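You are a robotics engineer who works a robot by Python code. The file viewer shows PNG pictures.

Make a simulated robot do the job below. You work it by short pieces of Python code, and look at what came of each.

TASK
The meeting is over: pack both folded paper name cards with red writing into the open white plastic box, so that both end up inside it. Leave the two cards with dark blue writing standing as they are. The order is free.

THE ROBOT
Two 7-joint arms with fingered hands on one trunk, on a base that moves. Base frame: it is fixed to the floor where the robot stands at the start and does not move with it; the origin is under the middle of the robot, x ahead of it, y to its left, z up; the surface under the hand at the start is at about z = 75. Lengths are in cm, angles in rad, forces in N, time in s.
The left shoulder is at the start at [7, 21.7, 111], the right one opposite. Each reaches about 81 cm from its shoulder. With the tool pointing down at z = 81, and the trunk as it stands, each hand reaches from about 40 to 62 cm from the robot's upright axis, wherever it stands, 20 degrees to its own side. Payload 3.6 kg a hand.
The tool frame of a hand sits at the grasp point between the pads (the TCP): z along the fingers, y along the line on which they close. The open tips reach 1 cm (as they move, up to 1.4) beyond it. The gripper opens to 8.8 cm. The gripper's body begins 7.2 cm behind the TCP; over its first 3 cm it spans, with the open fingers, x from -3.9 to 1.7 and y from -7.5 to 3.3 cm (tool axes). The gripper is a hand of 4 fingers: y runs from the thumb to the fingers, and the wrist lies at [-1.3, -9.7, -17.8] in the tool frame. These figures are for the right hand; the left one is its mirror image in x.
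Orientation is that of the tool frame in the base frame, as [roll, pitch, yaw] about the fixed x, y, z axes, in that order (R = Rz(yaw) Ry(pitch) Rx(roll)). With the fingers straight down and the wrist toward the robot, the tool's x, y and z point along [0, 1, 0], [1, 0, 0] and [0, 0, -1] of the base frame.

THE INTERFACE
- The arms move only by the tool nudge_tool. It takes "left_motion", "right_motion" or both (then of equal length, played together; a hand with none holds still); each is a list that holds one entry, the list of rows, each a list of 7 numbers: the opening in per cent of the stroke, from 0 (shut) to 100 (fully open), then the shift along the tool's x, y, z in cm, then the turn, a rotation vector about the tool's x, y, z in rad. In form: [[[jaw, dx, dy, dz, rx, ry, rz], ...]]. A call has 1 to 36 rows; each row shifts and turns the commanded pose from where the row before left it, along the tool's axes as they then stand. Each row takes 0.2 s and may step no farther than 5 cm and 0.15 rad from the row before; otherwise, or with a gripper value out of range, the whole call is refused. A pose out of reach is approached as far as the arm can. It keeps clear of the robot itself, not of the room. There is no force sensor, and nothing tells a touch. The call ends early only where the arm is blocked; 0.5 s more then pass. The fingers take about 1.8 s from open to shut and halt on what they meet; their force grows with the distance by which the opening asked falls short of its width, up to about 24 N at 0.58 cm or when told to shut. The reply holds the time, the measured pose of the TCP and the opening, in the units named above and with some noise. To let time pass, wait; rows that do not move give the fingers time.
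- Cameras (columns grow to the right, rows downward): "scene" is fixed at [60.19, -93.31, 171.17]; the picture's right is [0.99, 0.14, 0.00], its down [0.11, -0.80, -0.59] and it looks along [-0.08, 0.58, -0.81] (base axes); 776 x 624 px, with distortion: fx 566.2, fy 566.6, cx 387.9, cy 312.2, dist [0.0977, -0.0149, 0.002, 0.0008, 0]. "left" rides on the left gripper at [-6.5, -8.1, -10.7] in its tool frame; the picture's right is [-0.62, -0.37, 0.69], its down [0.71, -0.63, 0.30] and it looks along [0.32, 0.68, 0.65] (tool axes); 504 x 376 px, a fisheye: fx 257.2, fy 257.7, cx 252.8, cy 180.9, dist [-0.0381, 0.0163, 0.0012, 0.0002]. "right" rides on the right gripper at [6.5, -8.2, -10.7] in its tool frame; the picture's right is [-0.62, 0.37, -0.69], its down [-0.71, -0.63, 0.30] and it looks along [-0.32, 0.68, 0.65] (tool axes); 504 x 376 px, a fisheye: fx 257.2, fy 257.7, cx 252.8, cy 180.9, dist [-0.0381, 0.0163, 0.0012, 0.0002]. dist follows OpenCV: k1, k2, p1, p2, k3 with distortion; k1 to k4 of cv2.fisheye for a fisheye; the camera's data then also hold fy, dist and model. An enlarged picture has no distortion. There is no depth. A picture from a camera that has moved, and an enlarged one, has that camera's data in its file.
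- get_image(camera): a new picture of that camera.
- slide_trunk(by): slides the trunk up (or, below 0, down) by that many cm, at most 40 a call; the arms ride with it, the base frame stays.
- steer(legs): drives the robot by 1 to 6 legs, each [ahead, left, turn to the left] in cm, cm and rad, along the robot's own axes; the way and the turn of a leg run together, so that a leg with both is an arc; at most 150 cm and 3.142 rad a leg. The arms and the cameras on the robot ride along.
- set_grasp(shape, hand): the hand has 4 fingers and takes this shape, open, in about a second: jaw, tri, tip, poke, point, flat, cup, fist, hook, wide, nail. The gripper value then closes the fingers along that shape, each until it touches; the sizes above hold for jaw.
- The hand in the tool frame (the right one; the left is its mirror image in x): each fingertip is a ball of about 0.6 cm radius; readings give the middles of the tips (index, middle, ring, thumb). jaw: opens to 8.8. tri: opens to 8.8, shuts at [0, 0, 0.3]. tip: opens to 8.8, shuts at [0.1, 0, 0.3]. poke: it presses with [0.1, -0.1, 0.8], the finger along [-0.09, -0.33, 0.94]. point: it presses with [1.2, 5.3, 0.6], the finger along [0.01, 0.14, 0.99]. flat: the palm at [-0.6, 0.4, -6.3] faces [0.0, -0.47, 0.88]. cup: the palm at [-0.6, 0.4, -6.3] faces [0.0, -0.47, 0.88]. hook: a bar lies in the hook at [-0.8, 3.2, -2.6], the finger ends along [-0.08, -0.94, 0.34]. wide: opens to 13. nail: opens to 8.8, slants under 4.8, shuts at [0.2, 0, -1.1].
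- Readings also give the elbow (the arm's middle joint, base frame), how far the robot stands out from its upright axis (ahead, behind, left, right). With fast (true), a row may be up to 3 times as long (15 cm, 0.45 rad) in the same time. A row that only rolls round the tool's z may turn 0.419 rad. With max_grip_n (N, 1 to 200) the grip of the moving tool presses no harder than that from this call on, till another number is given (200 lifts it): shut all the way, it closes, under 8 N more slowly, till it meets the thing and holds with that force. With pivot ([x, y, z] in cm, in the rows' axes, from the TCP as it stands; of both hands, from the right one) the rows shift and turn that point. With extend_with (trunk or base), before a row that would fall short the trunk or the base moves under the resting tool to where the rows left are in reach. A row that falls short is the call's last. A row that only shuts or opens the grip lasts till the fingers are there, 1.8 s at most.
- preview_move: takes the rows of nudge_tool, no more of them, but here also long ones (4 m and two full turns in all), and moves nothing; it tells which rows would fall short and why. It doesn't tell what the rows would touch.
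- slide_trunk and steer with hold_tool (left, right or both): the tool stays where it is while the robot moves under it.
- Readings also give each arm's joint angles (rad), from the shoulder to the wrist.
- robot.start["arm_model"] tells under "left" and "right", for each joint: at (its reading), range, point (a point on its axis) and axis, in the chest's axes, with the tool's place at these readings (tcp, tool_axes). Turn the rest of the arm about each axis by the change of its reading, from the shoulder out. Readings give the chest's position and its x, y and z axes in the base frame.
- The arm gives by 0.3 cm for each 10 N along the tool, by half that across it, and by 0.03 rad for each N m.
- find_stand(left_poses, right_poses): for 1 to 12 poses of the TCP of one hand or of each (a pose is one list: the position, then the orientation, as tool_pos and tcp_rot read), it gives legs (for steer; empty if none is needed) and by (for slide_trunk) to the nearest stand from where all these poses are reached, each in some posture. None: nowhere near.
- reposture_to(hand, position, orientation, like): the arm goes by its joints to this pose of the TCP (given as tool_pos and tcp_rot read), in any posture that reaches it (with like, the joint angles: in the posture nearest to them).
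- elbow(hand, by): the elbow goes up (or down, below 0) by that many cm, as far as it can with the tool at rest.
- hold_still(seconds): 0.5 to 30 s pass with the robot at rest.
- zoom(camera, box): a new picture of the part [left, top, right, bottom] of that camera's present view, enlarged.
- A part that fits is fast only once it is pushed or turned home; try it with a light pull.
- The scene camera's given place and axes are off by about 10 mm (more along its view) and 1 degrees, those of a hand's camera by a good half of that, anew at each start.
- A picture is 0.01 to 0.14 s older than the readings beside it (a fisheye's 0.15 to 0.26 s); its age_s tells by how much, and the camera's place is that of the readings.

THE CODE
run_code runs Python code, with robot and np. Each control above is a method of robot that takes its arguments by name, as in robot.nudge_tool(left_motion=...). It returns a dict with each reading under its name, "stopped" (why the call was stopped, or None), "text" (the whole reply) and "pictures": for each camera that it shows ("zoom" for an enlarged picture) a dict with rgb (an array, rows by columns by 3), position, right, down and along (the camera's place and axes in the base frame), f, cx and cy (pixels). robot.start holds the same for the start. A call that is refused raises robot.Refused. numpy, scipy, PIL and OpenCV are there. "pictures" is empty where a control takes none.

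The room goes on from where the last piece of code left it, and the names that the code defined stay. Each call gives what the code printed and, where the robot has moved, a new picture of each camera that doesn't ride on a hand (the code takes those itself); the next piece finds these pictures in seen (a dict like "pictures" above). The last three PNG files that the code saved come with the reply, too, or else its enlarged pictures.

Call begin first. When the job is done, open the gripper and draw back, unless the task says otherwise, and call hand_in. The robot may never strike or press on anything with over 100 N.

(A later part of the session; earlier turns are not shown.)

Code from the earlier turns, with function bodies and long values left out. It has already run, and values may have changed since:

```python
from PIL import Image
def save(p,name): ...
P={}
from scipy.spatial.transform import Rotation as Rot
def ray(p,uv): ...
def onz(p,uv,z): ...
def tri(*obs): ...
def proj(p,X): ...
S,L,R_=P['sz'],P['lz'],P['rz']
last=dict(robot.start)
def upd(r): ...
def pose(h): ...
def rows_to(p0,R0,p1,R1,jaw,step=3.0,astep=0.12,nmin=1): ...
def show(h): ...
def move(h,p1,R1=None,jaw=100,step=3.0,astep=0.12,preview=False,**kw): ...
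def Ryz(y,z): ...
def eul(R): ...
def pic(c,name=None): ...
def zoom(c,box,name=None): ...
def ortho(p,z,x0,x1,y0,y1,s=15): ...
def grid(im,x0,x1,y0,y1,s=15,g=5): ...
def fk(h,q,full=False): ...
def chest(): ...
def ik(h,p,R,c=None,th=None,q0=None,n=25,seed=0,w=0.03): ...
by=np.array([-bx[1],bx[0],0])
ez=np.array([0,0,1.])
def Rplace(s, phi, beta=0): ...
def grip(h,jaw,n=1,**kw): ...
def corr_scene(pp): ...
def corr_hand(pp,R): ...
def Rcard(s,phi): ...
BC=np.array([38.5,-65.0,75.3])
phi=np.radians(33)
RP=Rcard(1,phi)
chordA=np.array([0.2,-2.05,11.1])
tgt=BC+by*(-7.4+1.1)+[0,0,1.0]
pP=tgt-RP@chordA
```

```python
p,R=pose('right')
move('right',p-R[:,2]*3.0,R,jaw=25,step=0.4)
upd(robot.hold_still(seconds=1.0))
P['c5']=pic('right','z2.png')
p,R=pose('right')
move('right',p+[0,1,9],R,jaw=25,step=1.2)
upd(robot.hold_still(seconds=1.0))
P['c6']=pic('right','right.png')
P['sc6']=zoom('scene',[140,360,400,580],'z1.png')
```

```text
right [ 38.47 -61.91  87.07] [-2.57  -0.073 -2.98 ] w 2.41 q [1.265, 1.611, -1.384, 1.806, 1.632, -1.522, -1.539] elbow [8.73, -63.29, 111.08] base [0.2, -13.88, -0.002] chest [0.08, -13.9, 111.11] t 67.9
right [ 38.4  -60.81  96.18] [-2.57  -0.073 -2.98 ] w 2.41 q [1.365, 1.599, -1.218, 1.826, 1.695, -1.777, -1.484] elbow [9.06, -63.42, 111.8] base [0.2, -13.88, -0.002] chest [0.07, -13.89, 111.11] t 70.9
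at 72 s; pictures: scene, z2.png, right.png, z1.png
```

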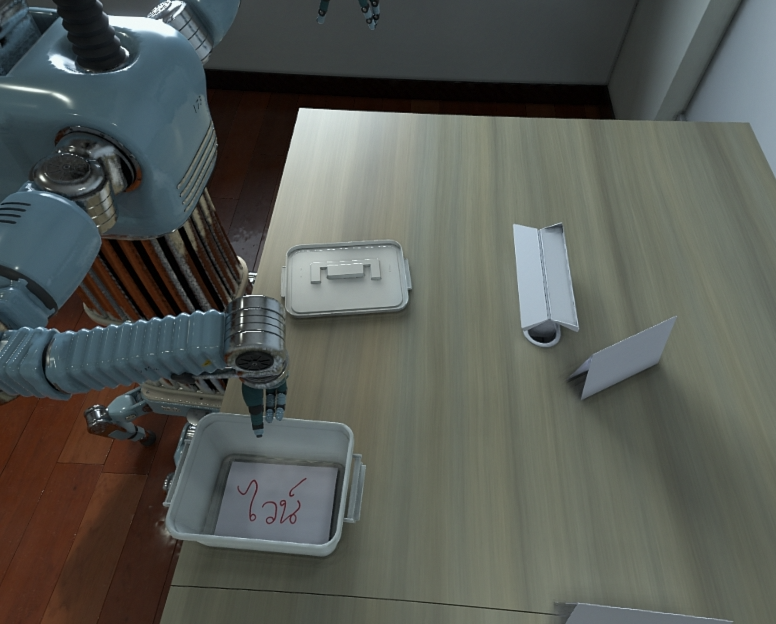

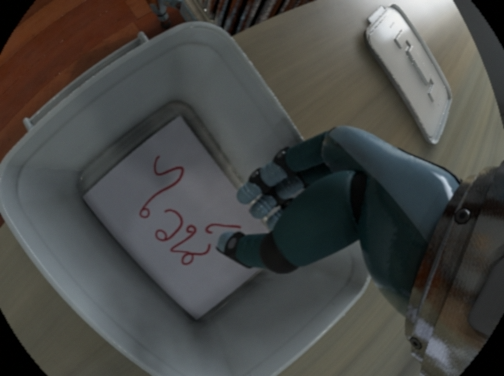

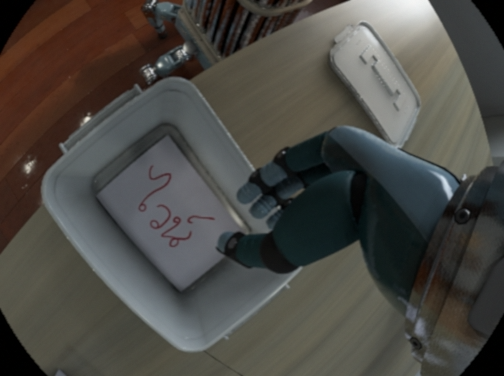

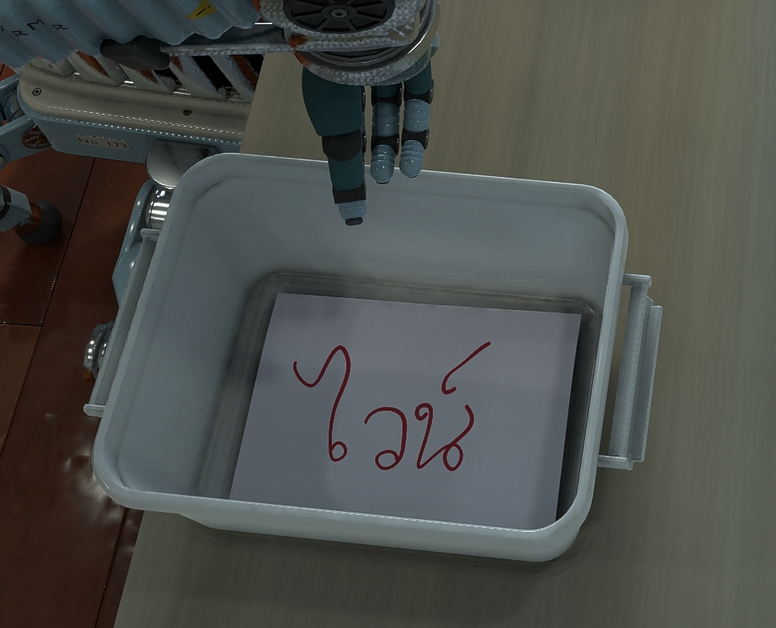

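```python
p,R=pose('right')
Rl=Ryz([1,0,0.0],[0,0,-1])
move('right',[32,-66,100],Ryz([0.7,0.7,0],[-0.15,-0.15,-1]),jaw=100,step=2.0,astep=0.08)
move('right',[12,-78,98],Rl,jaw=100,step=2.0,astep=0.08,preview=True)
print(ik('right',[12,-78,98],Rl,q0=last['right_joint angles']))
```

```text
right [ 32.01 -65.85 100.05] [-2.930e+00 -1.000e-03  2.355e+00] w 8.32 q [1.527, 1.984, -1.306, 1.785, 1.991, -1.536, -0.941] elbow [-1.71, -62.01, 111.85] base [0.21, -13.88, -0.002] chest [0.04, -13.91, 111.1] t 75.0
every row is in reach
right fingertips at the last pose, as now bent (base frame): [[16.8, -77.6, 97.5], [16.9, -79.0, 97.4], [16.9, -80.4, 97.7], [6.9, -78.1, 97.5]]
[(0.01, array([ 1.95,  2.55, -1.4 ,  1.7 ,  1.79, -1.57, -0.83]), array([-13., -53., 104.]))]
at 75 s; pictures: scene
```

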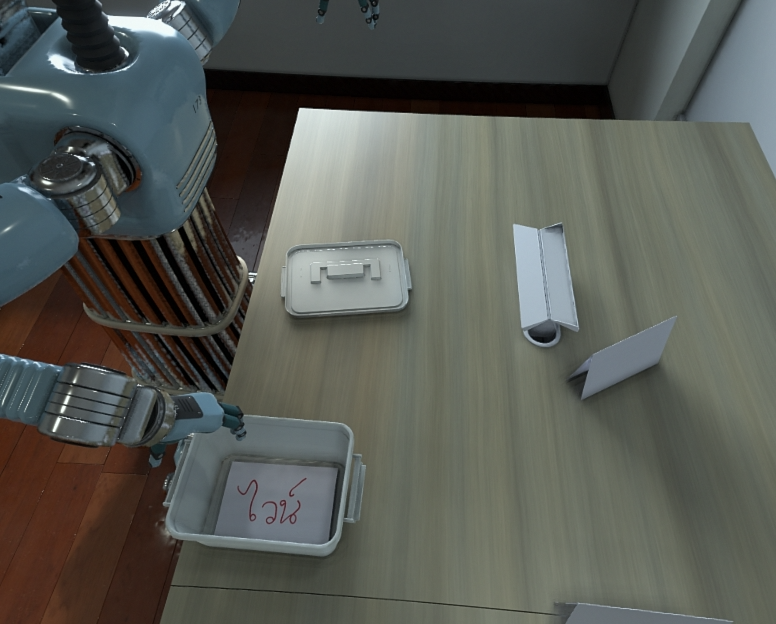

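```python
move('right',[16,-78,98],Rl,jaw=100,step=2.0,astep=0.08)
upd(robot.hold_still(seconds=0.7))
P['u1']=pic('right','right.png')
def bright(p,name,g=0.55):
    Image.fromarray((255*(np.asarray(p['rgb'])/255.)**g).astype(np.uint8)).resize((p['rgb'].shape[1]*2,p['rgb'].shape[0]*2),Image.BICUBIC).save(name)
bright(P['u1'],'right.png')
```

```text
right [ 15.84 -78.13  97.71] [ 3.138e+00 -3.000e-03  1.573e+00] w 8.32 q [1.623, 2.515, -1.445, 1.707, 2.028, -1.286, -0.843] elbow [-13.72, -54.43, 110.42] base [0.21, -13.88, -0.002] chest [0.06, -13.9, 111.11] t 77.7
at 78 s; pictures: scene, right.png
```

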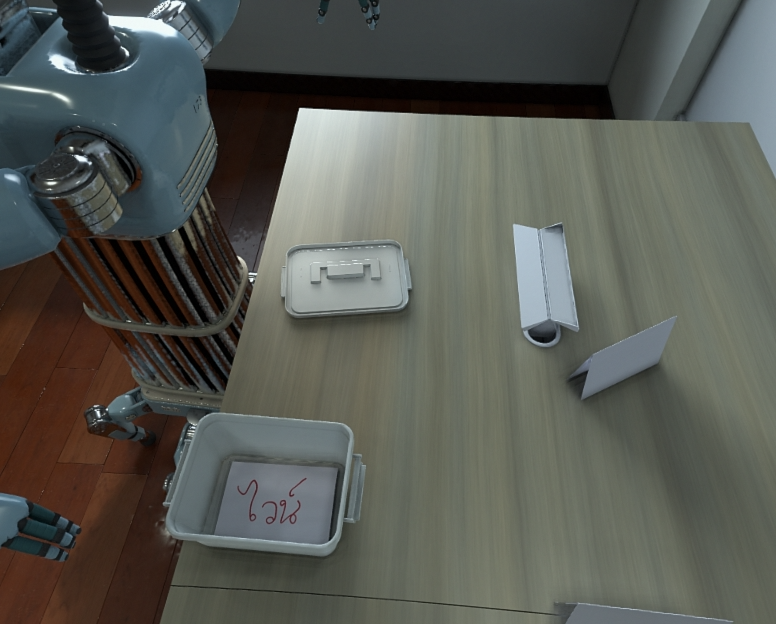

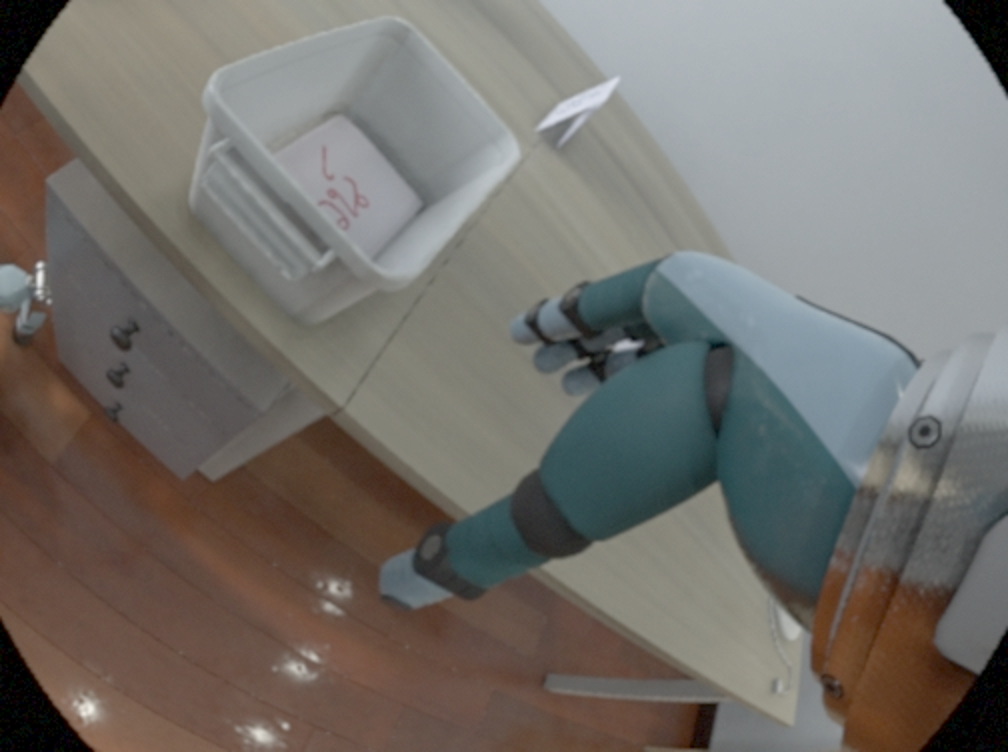

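```python
U=P['u1']
for n,uv,zz in [('bot L',(58,360),1),('bot R',(183,479),1),('panel',(213,481),0),('top L',(47,183),58),('top R',(265,413),58),('top L',(47,183),62),('top R',(265,413),62),('foot',(22,335),2)]:
    print(n,onz(U,(uv[0]/2,uv[1]/2),zz).round(1))
Rl2=Ryz([0.25,1,0.0],[0,0.25,-1])
move('right',[14,-72,98],Rl2,jaw=100,step=2.0,astep=0.08,preview=True)
move('right',[14,-72,98],Rl2,jaw=100,step=2.0,astep=0.08)
upd(robot.hold_still(seconds=0.7))
P['u2']=pic('right'); bright(P['u2'],'right.png')
```

```text
bot L [ 24.8 -39.7   1. ]
bot R [ 28.  -75.6   1. ]
panel [ 32.5 -80.8   0. ]
top L [ 25.8 -39.5  58. ]
top R [ 28.5 -75.5  58. ]
top L [ 24.3 -42.   62. ]
top R [ 26.9 -75.2  62. ]
foot [ 21.7 -30.6   2. ]
every row is in reach
right fingertips at the last pose, as now bent (base frame): [[14.7, -67.3, 99.0], [16.1, -67.6, 98.8], [17.5, -68.0, 99.0], [12.7, -76.8, 96.7]]
right [ 13.95 -72.02  97.99] [ 2.904 -0.059  2.895] w 8.32 q [1.344, 2.197, -1.471, 1.353, 2.471, -2.018, -1.981] elbow [-6.41, -59.81, 114.03] base [0.2, -13.88, -0.002] chest [-0.1, -13.95, 110.8] t 82.3
at 83 s; pictures: scene, right.png
```

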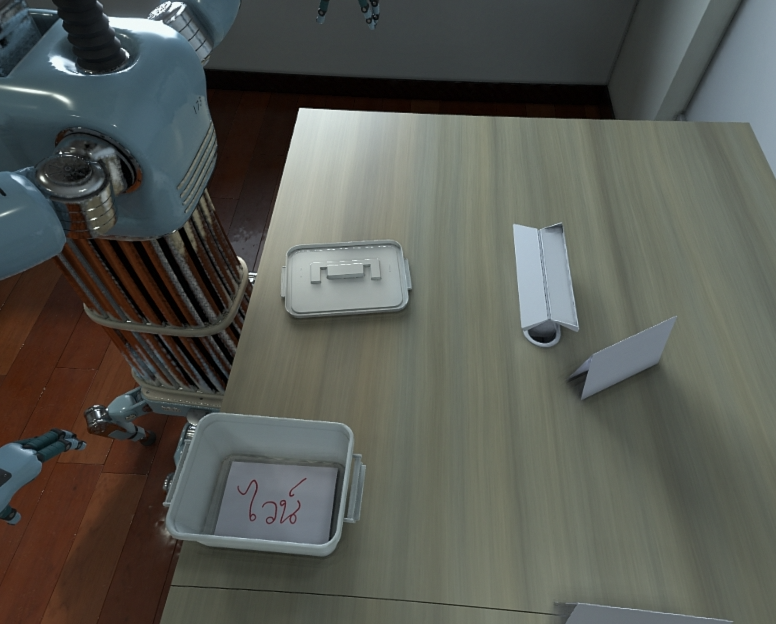

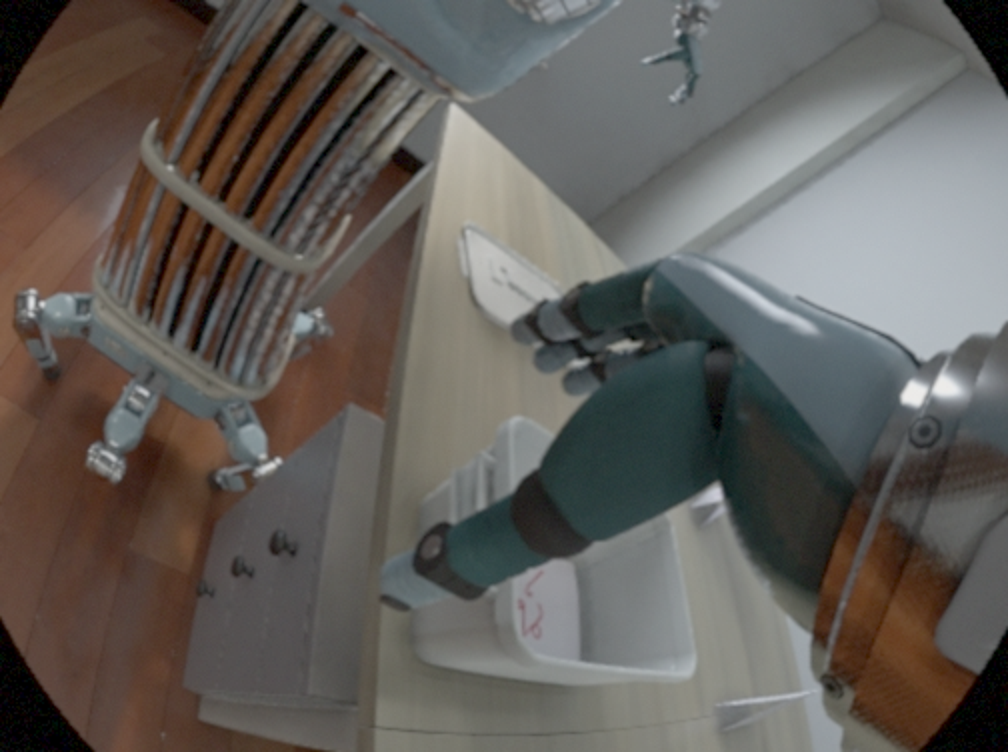

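```python
U2=P['u2']; sN=dict(seen['scene']); sN['position']=np.array(sN['position'])+[1.0,0,0]
b=np.array(last['robot x, y, heading'][:2]+[0])
h=lambda a:(a[0]/2,a[1]/2)
for n,o in [('FR knee',[(U,h((42,283))),(U2,h((268,467)))]),('MR knee',[(U2,h((107,461))),(sN,(172,485))]),('RR knee',[(U2,h((28,305))),(sN,(96,418))]),('ped top',[(U,h((47,183))),(U2,h((349,404)))]),('ring FR',[(U2,h((305,268))),(sN,(225,325))]),('ring RR',[(U2,h((148,150))),(sN,(87,310))])]:
    X,e=tri(*o); print(n,X,'rel',(X-b).round(1),e,'r',np.hypot(*(X-b)[:2]).round(1))
print('table edge',[onz(U2,h(a),75).round(1) for a in [(451,103),(405,340),(376,725)]],[onz(sN,a,75).round(1) for a in [(299,108),(260,260),(228,380),(172,585)]])
print('left leg',onz(U2,h((300,305)),0),onz(U2,h((430,175)),70))
move('right',[36,-58,104],Ryz([1,0.2,0],[0,0,-1]),jaw=60,step=2.5,astep=0.08)
```

```text
FR knee [ 26.1  -35.68  27.29] rel [ 25.9 -21.8  27.3] [0.04, 0.04] r 33.9
MR knee [  0.36 -50.77  28.12] rel [  0.2 -36.9  28.1] [0.03, 0.03] r 36.9
RR knee [-27.26 -35.23  26.1 ] rel [-27.5 -21.3  26.1] [0.29, 0.29] r 34.8
ped top [ 24.68 -41.06  60.47] rel [ 24.5 -27.2  60.5] [0.19, 0.19] r 36.6
ring FR [ 11.62 -21.37  58.08] rel [11.4 -7.5 58.1] [0.46, 0.46] r 13.7
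ring RR [-19.06 -23.77  60.63] rel [-19.3  -9.9  60.6] [1.39, 1.39] r 21.7
table edge [array([16.5, 33.4, 75. ]), array([ 22.3, -42.2,  75. ]), array([ 25.9, -78.3,  75. ])] [array([16.8, 42.8, 75. ]), array([ 21. , -13.6,  75. ]), array([ 23.3, -44.1,  75. ]), array([ 26.1, -79.1,  75. ])]
left leg [2.36671051e+01 3.27312937e+01 1.42108547e-14] [20.65912083  5.60645928 70.        ]
right [ 35.71 -57.97 104.02] [-3.139e+00  2.000e-03  1.764e+00] w 5.28 q [0.995, 2.278, -0.89, 2.152, 2.14, -0.92, -0.251] elbow [-5.44, -58.14, 121.47] base [0.2, -13.88, -0.002] chest [-0.0, -13.87, 110.95] t 86.6
at 87 s; pictures: scene
```

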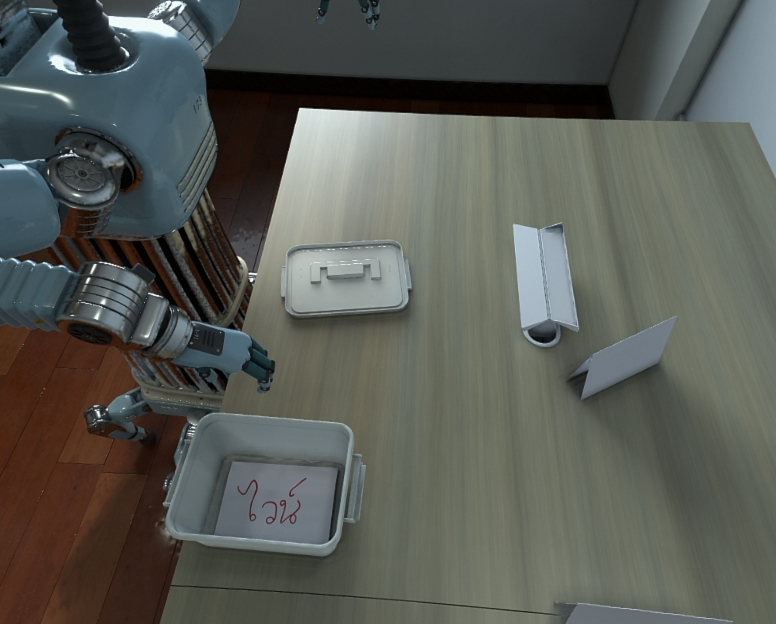

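```python
Bn=np.array([87.4,-37.2,87.6]); Bf=np.array([102.3,-26.9,87.6])
dB=(Bf-Bn)/np.linalg.norm(Bf-Bn); yB=np.array([dB[1],-dB[0],0]); Bm=(Bn+Bf)/2
def RB(beta): return Ryz(yB,np.sin(beta)*dB-np.cos(beta)*ez)
print(dB,Bm,RB(0.5).round(2))
for th,bxy in [(0.96,(2,-10)),(0.8,(2,-8)),(1.1,(2,-13))]:
  for beta in (0.45,0.6,0.7):
    c=np.array([*bxy,111.1]); g=Bm-dB*0.5+[0,0,-2.4]
    Rg=RB(beta); w=g+Rg@np.array([-1.3,-9.7,-17.8]); sh=c+Rot.from_euler('z',th).apply([7,-21.7,0])
    print(th,beta,np.linalg.norm(w-sh).round(1),ik('right',g,Rg,c=c,th=th,q0=[0.8,1.1,-0.8,0.8,0.8,-0.8,0.5]))
print(robot.find_stand(right_poses=[list(Bm+[0,0,-2.4])+eul(RB(0.6))]))
```

```text
[0.82258948 0.56863568 0.        ] [ 94.85 -32.05  87.6 ] [[ 0.72  0.57  0.39]
 [ 0.5  -0.82  0.27]
 [ 0.48 -0.   -0.88]]
0.96 0.45 60.1 [(0.33, array([ 0.66,  1.16,  0.13,  0.36,  0.37, -0.81,  1.15]), array([ 50., -24., 104.]))]
0.96 0.6 58.9 [(0.59, array([ 0.22,  1.13,  0.44,  0.62,  0.47, -0.76,  1.27]), array([ 48., -27., 101.]))]
0.96 0.7 58.3 [(0.67, array([ 0.19,  1.02,  0.69,  0.71,  0.35, -0.72,  1.21]), array([ 47., -27.,  99.]))]
0.8 0.45 61.1 []
0.8 0.6 59.9 [(0.39, array([ 0.8 ,  1.08, -0.23,  0.42,  0.56, -0.68,  1.27]), array([ 48., -26., 103.]))]
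0.8 0.7 59.3 [(0.53, array([ 0.59,  1.12, -0.17,  0.56,  0.65, -0.62,  1.39]), array([ 47., -29., 102.]))]
1.1 0.45 59.4 [(0.5, array([ 0.2 ,  1.14,  0.76,  0.53,  0.22, -0.89,  1.13]), array([ 50., -25., 102.]))]
1.1 0.6 58.3 [(0.68, array([ 0.08,  1.01,  1.01,  0.72,  0.19, -0.84,  1.12]), array([ 48., -26.,  99.]))]
1.1 0.7 57.7 [(0.75, array([ 0.02,  0.95,  1.09,  0.79,  0.23, -0.78,  1.13]), array([ 47., -26.,  97.]))]
{'stopped': None, 'text': 'legs: None\nby: None', 'legs': None, 'by': None, 'pictures': {}}
at 87 s; pictures: scene
```

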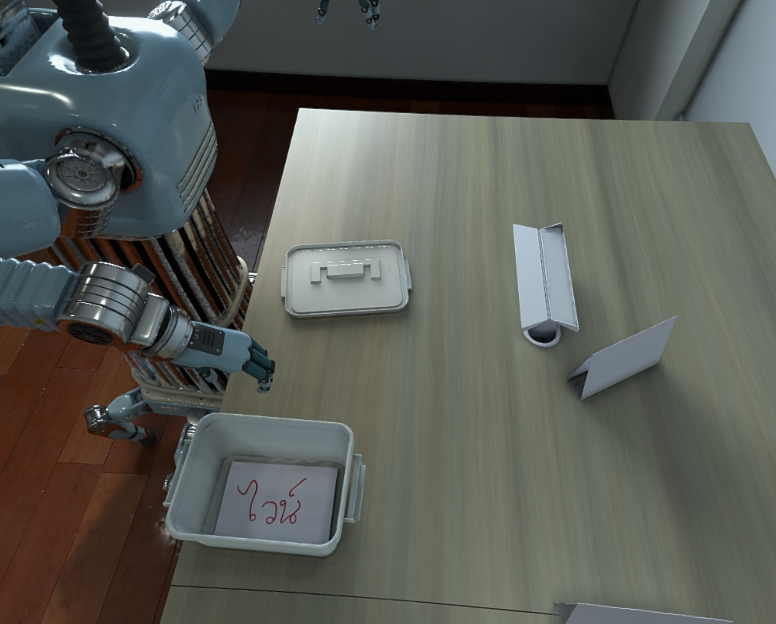

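```python
Rm=Ryz([0,-1,0],[0.4,0,-1])
sol=ik('right',[42,-58,106],Rm,q0=[0.5,1.1,-0.3,1.6,0.6,-1.2,1.3]); print(sol)
for o in ik('right',[42,-58,106],Rm,n=12): print('  ',o)
```

```text
[(0.29, array([ 0.45,  2.06, -0.25,  2.22,  1.33, -1.51,  2.22]), array([  4., -60., 123.]))]
   (0.29, array([ 0.45,  2.06, -0.25,  2.22,  1.33, -1.51,  2.22]), array([  4., -60., 123.]))
   (0.29, array([ 0.42,  2.11, -0.25,  2.23, -1.78,  1.46, -0.91]), array([  4., -60., 125.]))
   (0.09, array([ 0.83, -0.17,  0.51,  2.22,  2.14,  1.91, -2.71]), array([ 29., -32.,  94.]))
   (0.04, array([-0.42,  1.46,  0.84,  2.22, -2.19,  1.96, -1.13]), array([  8., -63., 109.]))
at 87 s; pictures: none, as the robot has not moved
```

```python
r=upd(robot.steer(legs=[[0,11,0]])); print(r['stopped']); show('right')
if not r['stopped']:
    r=upd(robot.steer(legs=[[0,0,1.1]])); print(r['stopped']); show('right'); show('left'); print(last['stands out'])
z=zoom('scene',[60,100,360,480],'z1.png')
```

```text
None
right [ 35.84 -47.04 103.95] [-3.140e+00  2.000e-03  1.764e+00] w 5.28 q [0.998, 2.279, -0.894, 2.154, 2.14, -0.918, -0.253] elbow [-5.7, -47.11, 121.57] base [-0.18, -3.19, 0.002] chest [-0.11, -3.01, 111.04] t 89.3
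None
right [ 55.47   8.9  104.02] [-3.139e+00  3.000e-03  2.863e+00] w 5.28 q [0.998, 2.279, -0.894, 2.154, 2.14, -0.918, -0.253] elbow [36.83, -28.21, 121.39] base [-0.15, -2.93, 1.099] chest [0.12, -2.9, 110.96] t 96.9
left [ -7.33  43.62 113.67] [3.141 0.    2.667] w 8.74 q [2.032, 1.52, -1.264, 2.285, -1.496, 1.67, -2.375] elbow [-38.7, 28.77, 113.72] base [-0.15, -2.93, 1.099] chest [0.12, -2.9, 110.96] t 96.9
[44.5, 32.1, 55.9, 53.0]
at 97 s; pictures: scene, z1.png
```

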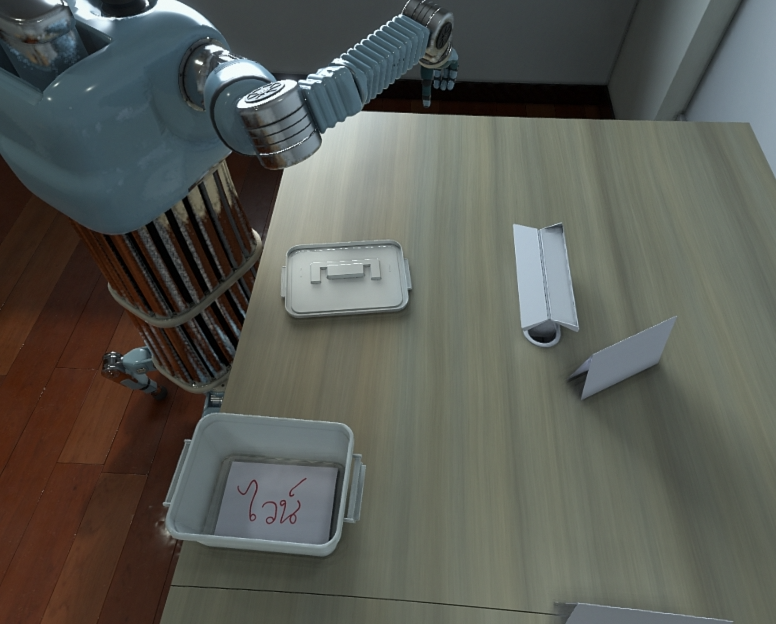

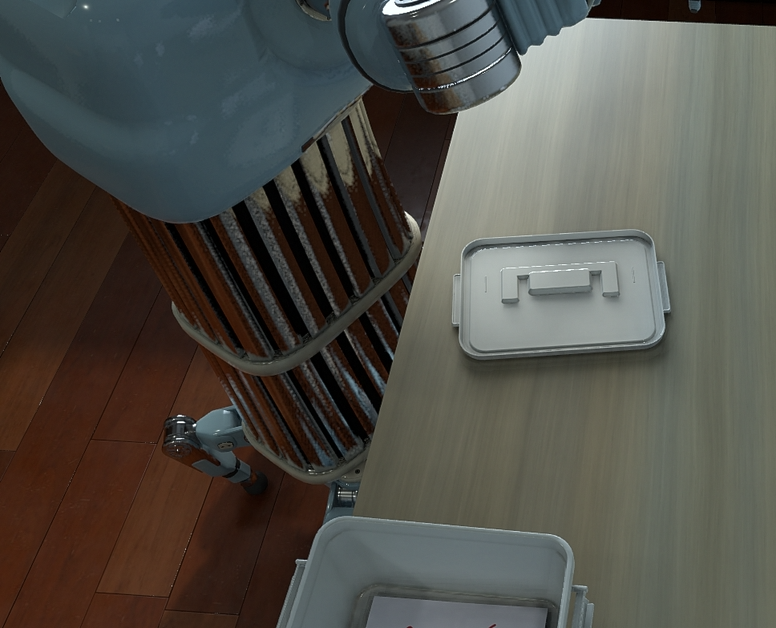

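```python
print('ring',onz(z,(422,240),59).round(1),'edge',onz(z,(422,255),75).round(1))
def goto(x,y,th=None):
    bx_,by_,t=last['robot x, y, heading']; d=Rot.from_euler('z',-t).apply([x-bx_,y-by_,0])
    r=upd(robot.steer(legs=[[float(d[0]),float(d[1]),0.0 if th is None else float(th-t)]])); print('stopped:',r['stopped']); show('right'); return r
goto(2.2,-13)
beta=0.6; Rg=RB(beta); gB=Bm-dB*1.2+[0,0,-2.4]
pre=gB-dB*8+[0,0,14]
for o in ik('right',pre,Rg,n=14): print('pre',o)
for o in ik('right',gB,Rg,n=14): print('grasp',o)
```

```text
ring [12.6  4.7 59. ] edge [ 20.1 -11.9  75. ]
stopped: None
right [ 57.85  -1.17 103.97] [-3.139e+00  3.000e-03  2.863e+00] w 5.28 q [0.998, 2.279, -0.894, 2.154, 2.14, -0.918, -0.253] elbow [38.79, -38.16, 121.37] base [2.44, -12.88, 1.098] chest [2.27, -12.74, 110.89] t 99.2
pre (1.03, array([ 1.58,  0.78,  1.5 ,  1.28, -0.98, -0.98,  0.03]), array([ 52., -11., 111.]))
pre (0.39, array([ 1.58,  2.17, -1.5 ,  1.28,  1.05, -0.93,  1.53]), array([ 41., -39., 111.]))
pre (0.34, array([ 0.8 ,  2.22, -1.42,  1.28, -1.61,  0.55, -1.45]), array([ 41., -36., 121.]))
pre (0.29, array([-0.71,  0.97,  1.5 ,  1.28, -2.57,  1.23, -1.93]), array([ 43., -35., 101.]))
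pre (0.13, array([ 1.08,  0.82,  1.44,  1.28,  2.51,  1.2 , -2.87]), array([ 51., -13., 103.]))
pre (0.02, array([2.24, 0.78, 1.61, 1.28, 1.68, 0.6 , 2.98]), array([ 50., -14., 122.]))
pre (0.0, array([-0.57,  2.35, -1.49,  1.29,  1.36,  0.4 ,  3.  ]), array([ 49., -18., 125.]))
grasp (0.76, array([ 1.04,  0.86,  1.74,  0.8 , -0.83, -0.7 ,  0.4 ]), array([ 51., -15., 102.]))
grasp (0.76, array([ 0.32,  0.9 ,  1.25,  0.8 , -0.1 , -0.88,  0.9 ]), array([ 48., -22.,  97.]))
grasp (0.76, array([ 0.05,  1.73, -1.08,  0.8 , -1.38,  0.3 , -1.38]), array([ 50., -28., 113.]))
grasp (0.76, array([ 0.37,  1.71, -1.28,  0.8 ,  1.63, -0.35,  1.78]), array([ 50., -29., 112.]))
grasp (0.68, array([ 1.25,  1.72, -1.88,  0.8 ,  1.37, -0.46,  1.76]), array([ 49., -30., 110.]))
grasp (0.5, array([-0.63,  1.2 ,  0.81,  0.8 , -2.36,  0.72, -1.64]), array([ 47., -31., 103.]))
grasp (0.32, array([ 0.95,  0.85,  1.68,  0.8 ,  2.41,  0.74, -2.68]), array([ 51., -15., 101.]))
at 99 s; pictures: scene
```

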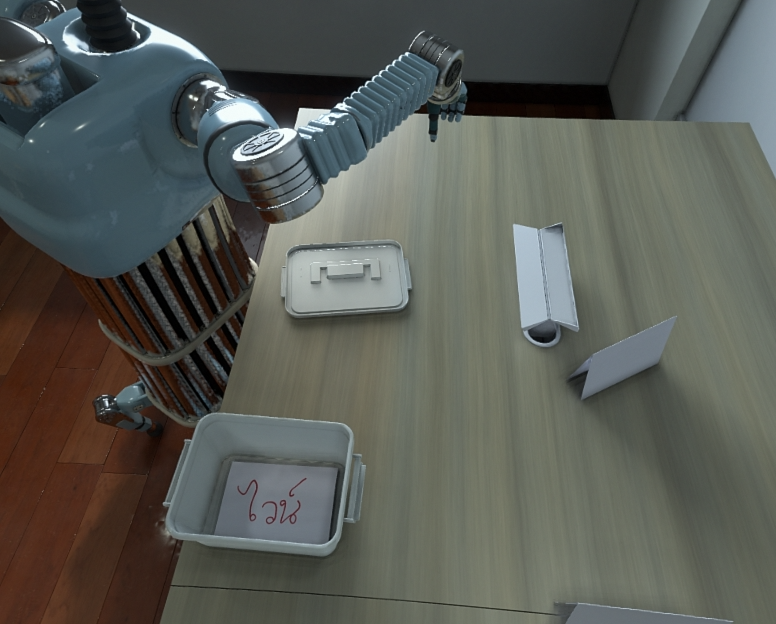

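```python
r=move('right',pre+[0,0,2],Rg,jaw=60,step=2.5,astep=0.09,preview=True)
if 'every row is in reach' in r['text']:
    move('right',pre+[0,0,2],Rg,jaw=60,step=2.5,astep=0.09)
    upd(robot.hold_still(seconds=0.7)); show('right')
    P['d1']=pic('right','right.png')
    P['dz1']=zoom('right',[110,100,330,320],'z1.png')
```

```text
every row is in reach
right fingertips at the last pose, as now bent (base frame): [[89.5, -39.5, 101.1], [88.5, -40.2, 100.4], [87.5, -41.0, 99.7], [85.4, -34.4, 101.0]]
right [ 87.31 -37.18 101.1 ] [-3.139 -0.602  0.607] w 5.28 q [0.728, 2.248, -1.375, 1.276, 1.625, -0.548, 1.644] elbow [41.31, -35.7, 122.82] base [2.44, -12.84, 1.098] chest [2.29, -12.76, 110.93] t 105.1
right [ 87.33 -37.19 101.09] [-3.139 -0.602  0.607] w 5.28 q [0.728, 2.25, -1.377, 1.279, 1.621, -0.546, 1.648] elbow [41.06, -35.81, 122.7] base [2.44, -12.84, 1.098] chest [2.31, -12.75, 110.93] t 105.8
at 106 s; pictures: scene, right.png, z1.png
```

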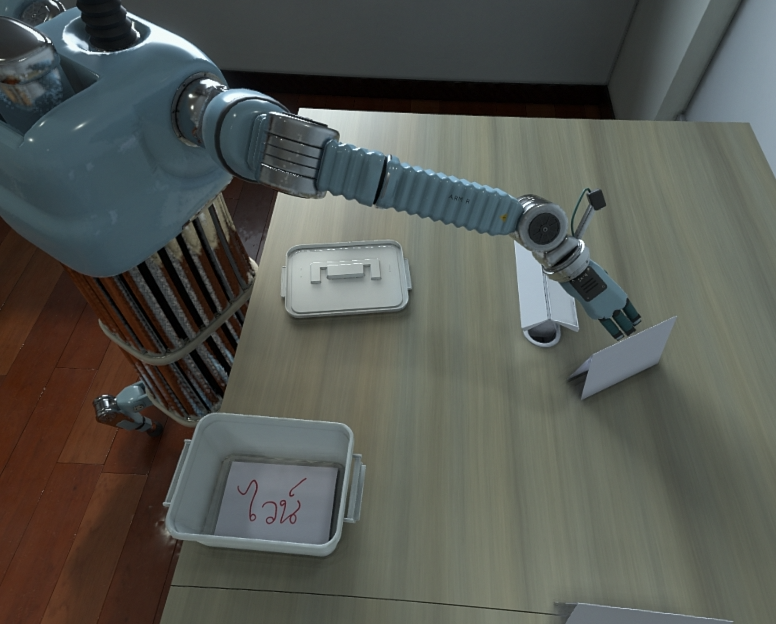

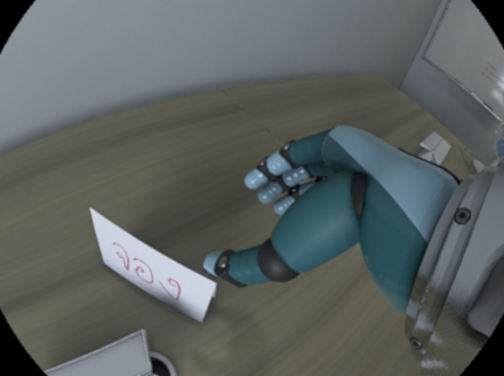

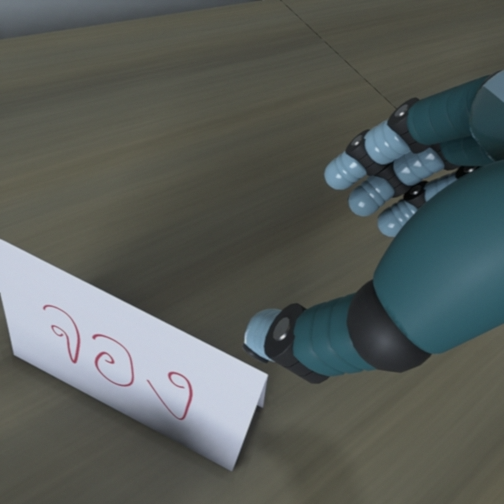

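```python
p,R=pose('right'); D1=corr_hand(P['d1'],R); Dz=corr_hand(P['dz1'],R)
print('ridge near',onz(Dz,(268,375),87.7).round(2),'front near',onz(Dz,(232,471),75).round(2),'front far',onz(Dz,(14,355),75).round(2),'ridge far',onz(D1,(89.5,207),87.7).round(2))
above=gB+[0,0,8]-dB*1.5
move('right',above,Rg,jaw=60,step=1.5)
upd(robot.hold_still(seconds=0.7)); show('right')
p,R=pose('right')
P['d2']=corr_hand(pic('right','right.png'),R)
P['dz2']=corr_hand(zoom('right',[100,110,330,340],'z1.png'),R)
P['sd2']=zoom('scene',[540,270,700,420],'z2.png')
move('right',gB,Rg,jaw=60,step=1.5,preview=True)
```

```text
ridge near [ 87.84 -37.39  87.7 ] front near [ 86.44 -35.5   75.  ] front far [100.96 -25.17  75.  ] ridge far [102.46 -27.05  87.7 ]
right [ 92.57 -33.6   93.18] [-3.139 -0.602  0.599] w 5.28 q [0.658, 1.925, -1.354, 0.997, 1.527, -0.504, 1.742] elbow [46.93, -32.16, 116.78] base [2.44, -12.84, 1.098] chest [2.25, -12.75, 110.93] t 108.4
right [ 92.6  -33.58  93.14] [-3.14  -0.602  0.599] w 5.28 q [0.66, 1.925, -1.354, 0.997, 1.527, -0.504, 1.742] elbow [46.93, -32.16, 116.78] base [2.44, -12.84, 1.098] chest [2.28, -12.74, 110.93] t 109.1
every row is in reach
right fingertips at the last pose, as now bent (base frame): [[96.0, -35.1, 85.2], [95.0, -35.8, 84.5], [94.1, -36.6, 83.9], [91.9, -30.0, 85.1]]
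at 109 s; pictures: scene, right.png, z1.png, z2.png
```

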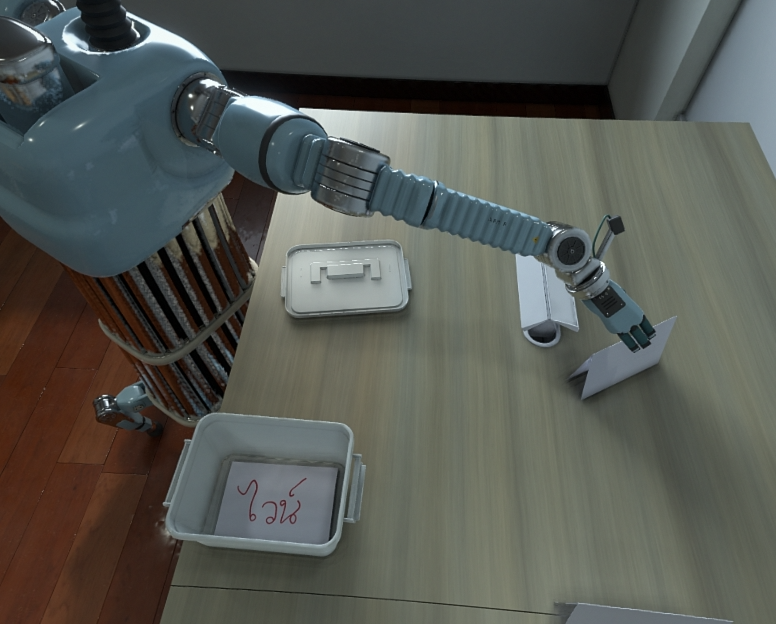

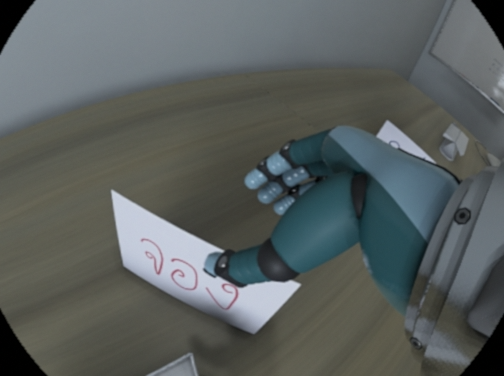

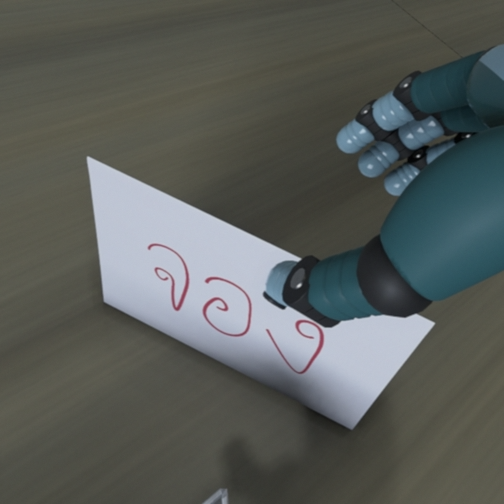

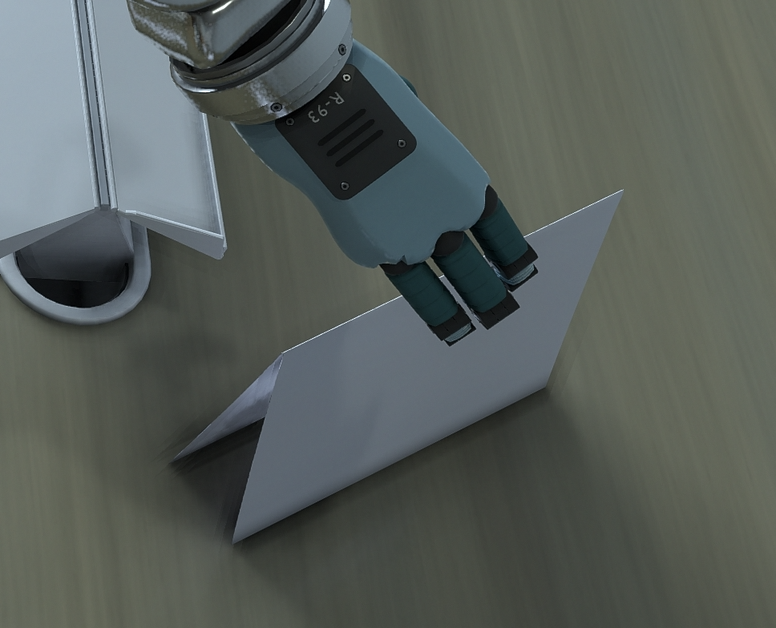

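```python
Dz2=P['dz2']
n1,f1=onz(Dz2,(435,323),87.7),onz(Dz2,(87,156),87.7); print(n1.round(2),f1.round(2),onz(Dz2,(353,430),75).round(2),onz(Dz2,(104,301),75).round(2))
print(tri((Dz2,(435,323)),(Dz,(268,375)),(S,(506,430))))
off=((n1+f1)/2-gB)@yB; print('side offset',off)
g2=gB+yB*float(np.clip(off,-0.5,0.5))+[0,0,0.3]
move('right',g2,Rg,jaw=60,step=1.0)
upd(robot.hold_still(seconds=0.5)); show('right')
p,_=pose('right'); print(p-g2)
P['dz3']=zoom('right',[90,90,340,340],'z1.png')
if np.linalg.norm(p-g2)<0.6:
    grip('right',30)
    grip('right',0,3,max_grip_n=4)
    upd(robot.hold_still(seconds=1.0)); show('right'); print(last['right_fingertips'])
P['dz4']=zoom('right',[90,90,340,340],'z2.png')
P['sd4']=zoom('scene',[540,270,700,420],'z3.png')
```

```text
[ 88.05 -37.51  87.7 ] [102.61 -27.14  87.7 ] [ 86.55 -35.64  75.  ] [101.22 -25.26  75.  ]
(array([ 87.74, -37.24,  88.11]), [0.28, 0.05, 0.29])
side offset 0.49580972728749567
right [ 94.19 -33.2   85.67] [ 3.132 -0.596  0.606] w 5.28 q [0.642, 1.696, -1.461, 0.763, 1.574, -0.391, 1.738] elbow [49.49, -29.32, 111.69] base [2.44, -12.84, 1.098] chest [2.3, -12.73, 110.93] t 111.0
right [ 94.18 -33.17  85.65] [ 3.132 -0.596  0.606] w 5.28 q [0.642, 1.696, -1.459, 0.764, 1.574, -0.391, 1.738] elbow [49.49, -29.32, 111.69] base [2.44, -12.84, 1.098] chest [2.3, -12.73, 110.93] t 111.5
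[ 0.03517228 -0.02978931  0.15      ]
right [ 94.17 -33.18  85.67] [ 3.132 -0.596  0.606] w 2.59 q [0.642, 1.696, -1.459, 0.764, 1.574, -0.391, 1.738] elbow [49.49, -29.32, 111.69] base [2.44, -12.84, 1.098] chest [2.28, -12.74, 110.93] t 113.0
[[0.48, 1.77, 0.3], [-0.93, 2.04, 0.27], [-2.27, 2.01, 0.14], [0.1, -1.9, 0.2]] None
right [ 94.17 -33.19  85.7 ] [ 3.132 -0.596  0.606] w 0.0 q [0.642, 1.696, -1.459, 0.764, 1.574, -0.391, 1.74] elbow [49.49, -29.32, 111.69] base [2.44, -12.84, 1.098] chest [2.28, -12.73, 110.93] t 114.9
[[0.6, 0.25, 0.4], [-0.92, 0.17, 0.41], [-2.42, -0.14, 0.13], [0.07, -0.84, 0.43]] None
right [ 94.16 -33.19  85.7 ] [ 3.132 -0.596  0.606] w 0.0 q [0.642, 1.696, -1.459, 0.764, 1.574, -0.391, 1.738] elbow [49.49, -29.32, 111.69] base [2.44, -12.84, 1.098] chest [2.27, -12.73, 110.93] t 116.0
[[0.6, 0.25, 0.4], [-0.92, 0.17, 0.41], [-2.25, -0.13, 0.09], [0.07, -0.84, 0.43]]
at 116 s; pictures: scene, z1.png, z2.png, z3.png
```

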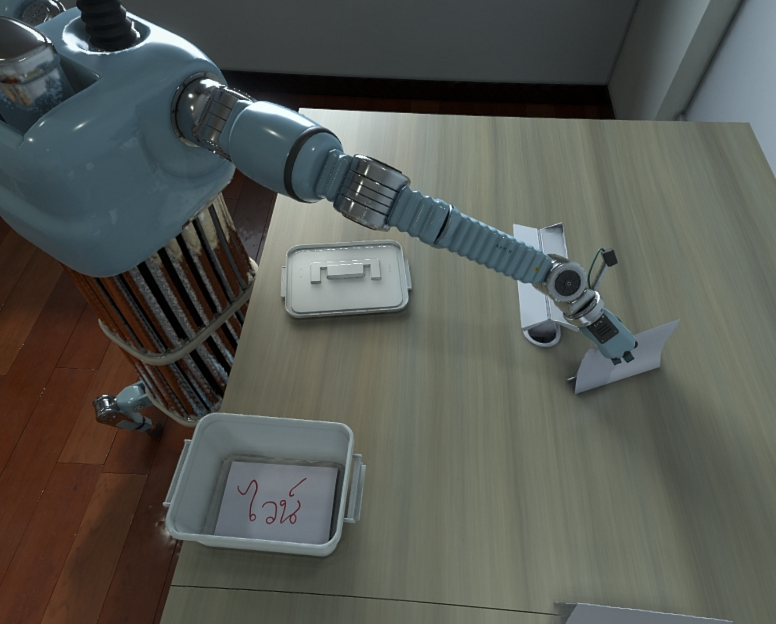

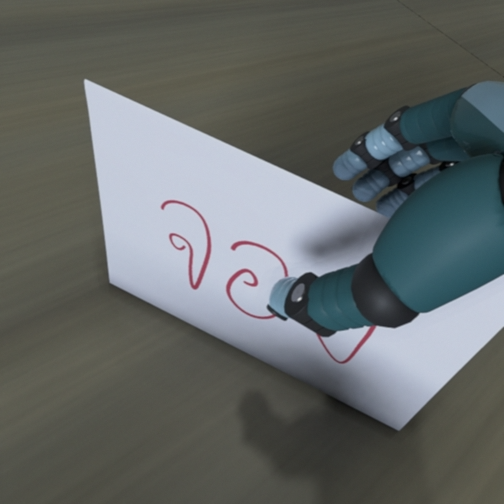

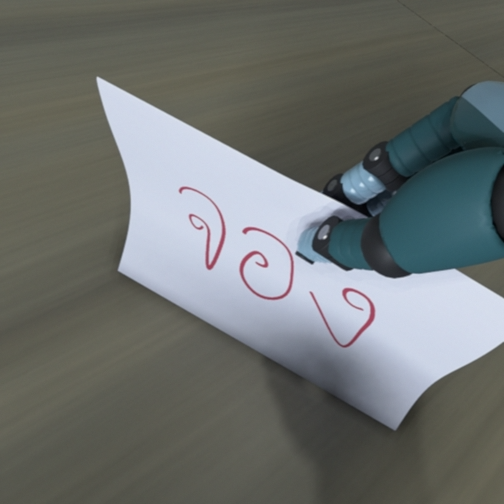

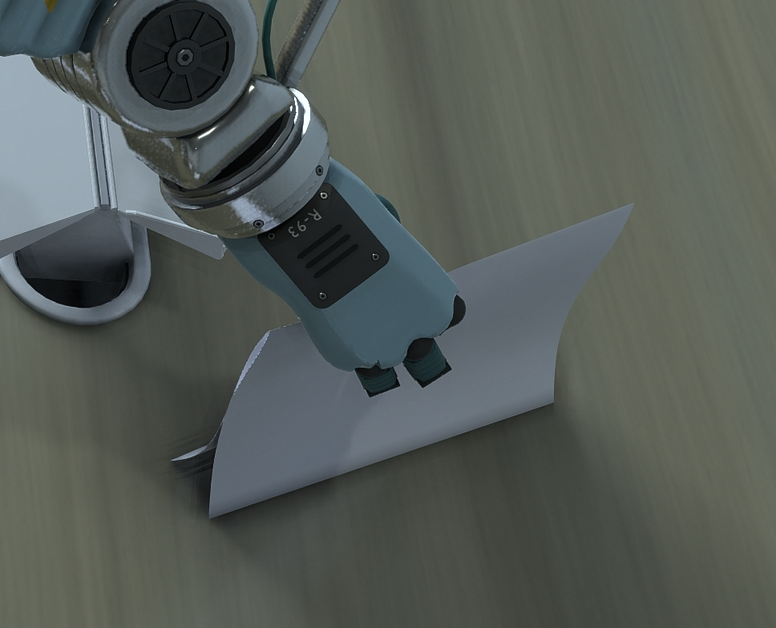

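```python
p,R=pose('right')
move('right',p+[0,0,4],R,jaw=0,step=0.8)
move('right',p+[-1,-1,16],R,jaw=0,step=1.5)
upd(robot.hold_still(seconds=1.0)); print(last['right_fingertips'])
p,R=pose('right')
P['e1']=corr_hand(pic('right','right.png'),R)
P['se1']=zoom('scene',[560,240,740,410],'z3.png')
```

```text
right [ 93.86 -33.23  89.46] [ 3.135 -0.599  0.604] w 0.0 q [0.658, 1.794, -1.393, 0.859, 1.534, -0.459, 1.73] elbow [48.41, -30.4, 114.04] base [2.44, -12.84, 1.098] chest [2.26, -12.74, 110.93] t 117.3
right [ 93.29 -34.08 101.8 ] [ 3.135 -0.597  0.604] w 0.0 q [0.707, 1.967, -1.143, 0.916, 1.559, -0.709, 1.513] elbow [46.0, -32.37, 118.06] base [2.44, -12.84, 1.098] chest [2.27, -12.73, 110.93] t 119.5
[[0.6, 0.25, 0.4], [-0.92, 0.17, 0.41], [-2.3, -0.19, 0.16], [0.07, -0.84, 0.43]]
at 120 s; pictures: scene, right.png, z3.png
```

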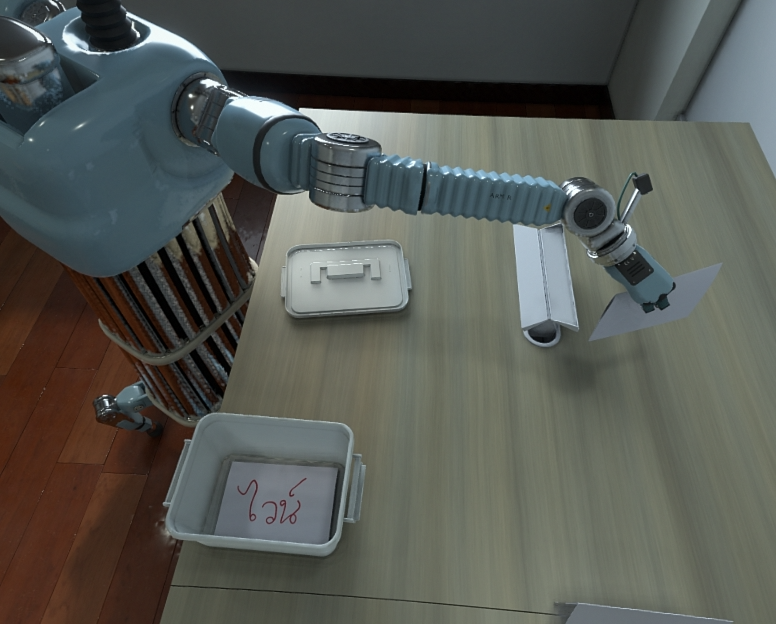

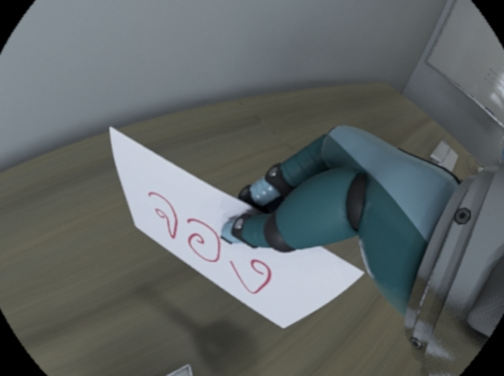

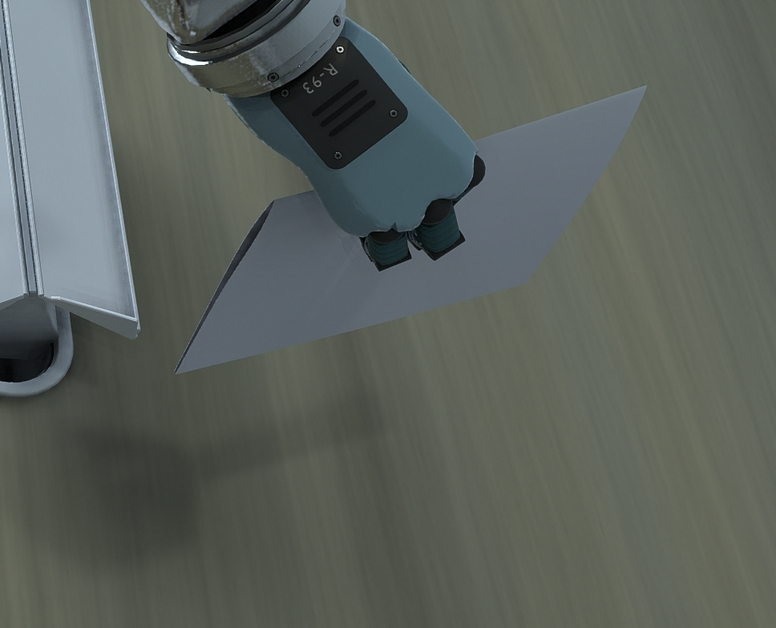

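```python
p,R=pose('right'); E1=P['e1']; SE=dict(P['se1']); SE['position']=np.array(SE['position'])+[0.6,-0.2,0]
cor={}
for n,a,b in [('ridge+',(109.5,126.5),(647,86)),('bottom+',(134,226),(529,282)),('bottom-',(283,328),(175,373)),('ridge-',(364,273),(273,200))]:
    X,e=tri((E1,a),(SE,b)); cor[n]=R.T@(X-p); print(n,cor[n].round(2),(X-p).round(1),e)
def cardframe(cor):
    ex=cor['bottom+']-cor['bottom-']; print('len',np.linalg.norm(ex),np.linalg.norm(cor['ridge+']-cor['ridge-']),np.linalg.norm(cor['ridge+']-cor['bottom+']),np.linalg.norm(cor['ridge-']-cor['bottom-']))
    ex/=np.linalg.norm(ex); mid=(cor['bottom+']+cor['bottom-'])/2; ezz=mid-(cor['ridge+']+cor['ridge-'])/2; ezz-=ex*(ezz@ex); ezz/=np.linalg.norm(ezz)
    return np.stack([ex,np.cross(ezz,ex),ezz],1),mid
F,mid=cardframe(cor); print(F.round(2),mid)
for n in cor: print(n,(F.T@(cor[n]-mid)).round(1))
print('tcp in card',(F.T@(-mid)).round(1))
RP2=Rplace(-1,np.radians(35))@F.T; pP2=BC+by*(7.4-1.5)+[0,0,1.0]-RP2@mid; print(pP2, RP2.round(2))
for bxy,th in [((0,-3),0),((0,-3),0.3),((0,-10),0.0),((1,-10),0.4),((2.3,-12.8),1.1)]:
    print(bxy,th)
    for dz in (16,0):
        print('   ',ik('right',pP2+[0,0,dz],RP2,c=np.array([*bxy,111]),th=th,q0=[0.7,1.7,-1.0,1.4,1.4,-1.0,1.6]))
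```

```text
ridge+ [10.09  0.85  4.61] [9.5 5.5 1.9] [0.33, 0.33]
bottom+ [ 2.7   1.29 15.72] [  9.9   5.1 -11.5] [0.4, 0.4]
bottom- [-11.9   -1.6    4.71] [ -6.8  -2.8 -10.6] [0.07, 0.07]
ridge- [-4.51 -1.24 -5.85] [-6.5 -2.9  2.3] [0.03, 0.03]
len 18.51758893592792 18.08097619046051 13.350325838720181 12.894487194146173
[[ 0.79 -0.13 -0.6 ]
 [ 0.16  0.99 -0.  ]
 [ 0.6  -0.09  0.8 ]] [-4.59989862 -0.15699134 10.21543741]
ridge+ [  8.4  -0.4 -13.3]
bottom+ [ 9.3 -0.  -0. ]
bottom- [-9.3  0.   0. ]
ridge- [ -9.7   0.4 -12.9]
tcp in card [ -2.4   0.5 -10.9]
[ 36.11197898 -65.88507357  84.96966505] [[ 0.8   0.19  0.57]
 [-0.2  -0.8   0.56]
 [ 0.57 -0.56 -0.6 ]]
(0, -3) 0
    [(0.49, array([ 1.58,  2.07, -1.42,  1.59,  1.82, -1.17,  1.27]), array([ -4., -50., 111.]))]
    [(0.56, array([ 1.42,  2.01, -1.8 ,  1.54,  2.04, -0.68,  1.06]), array([ -2., -51., 112.]))]
(0, -3) 0.3
    [(0.13, array([ 1.91,  2.44, -1.39,  1.53,  1.62, -1.45,  1.14]), array([  2., -46., 105.]))]
    [(0.14, array([ 1.53,  2.43, -1.88,  1.48,  2.12, -0.77,  0.85]), array([  1., -47., 111.]))]
(0, -10) 0.0
    [(0.38, array([ 1.6 ,  2.18, -1.42,  1.9 ,  1.75, -1.14,  1.48]), array([ -7., -56., 111.]))]
    [(0.47, array([ 1.16,  2.1 , -1.67,  1.85,  1.91, -0.5 ,  1.32]), array([ -4., -57., 115.]))]
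(1, -10) 0.4
    [(0.0, array([ 2.53,  2.57, -1.26,  1.82,  1.15, -1.95,  1.16]), array([ 11., -48.,  94.]))]
    [(0.0, array([ 1.04,  2.57, -1.97,  1.78,  2.8 , -0.44,  0.46]), array([  5., -51., 121.]))]
(2.3, -12.8) 1.1
    []
    []
at 120 s; pictures: none, as the robot has not moved
```

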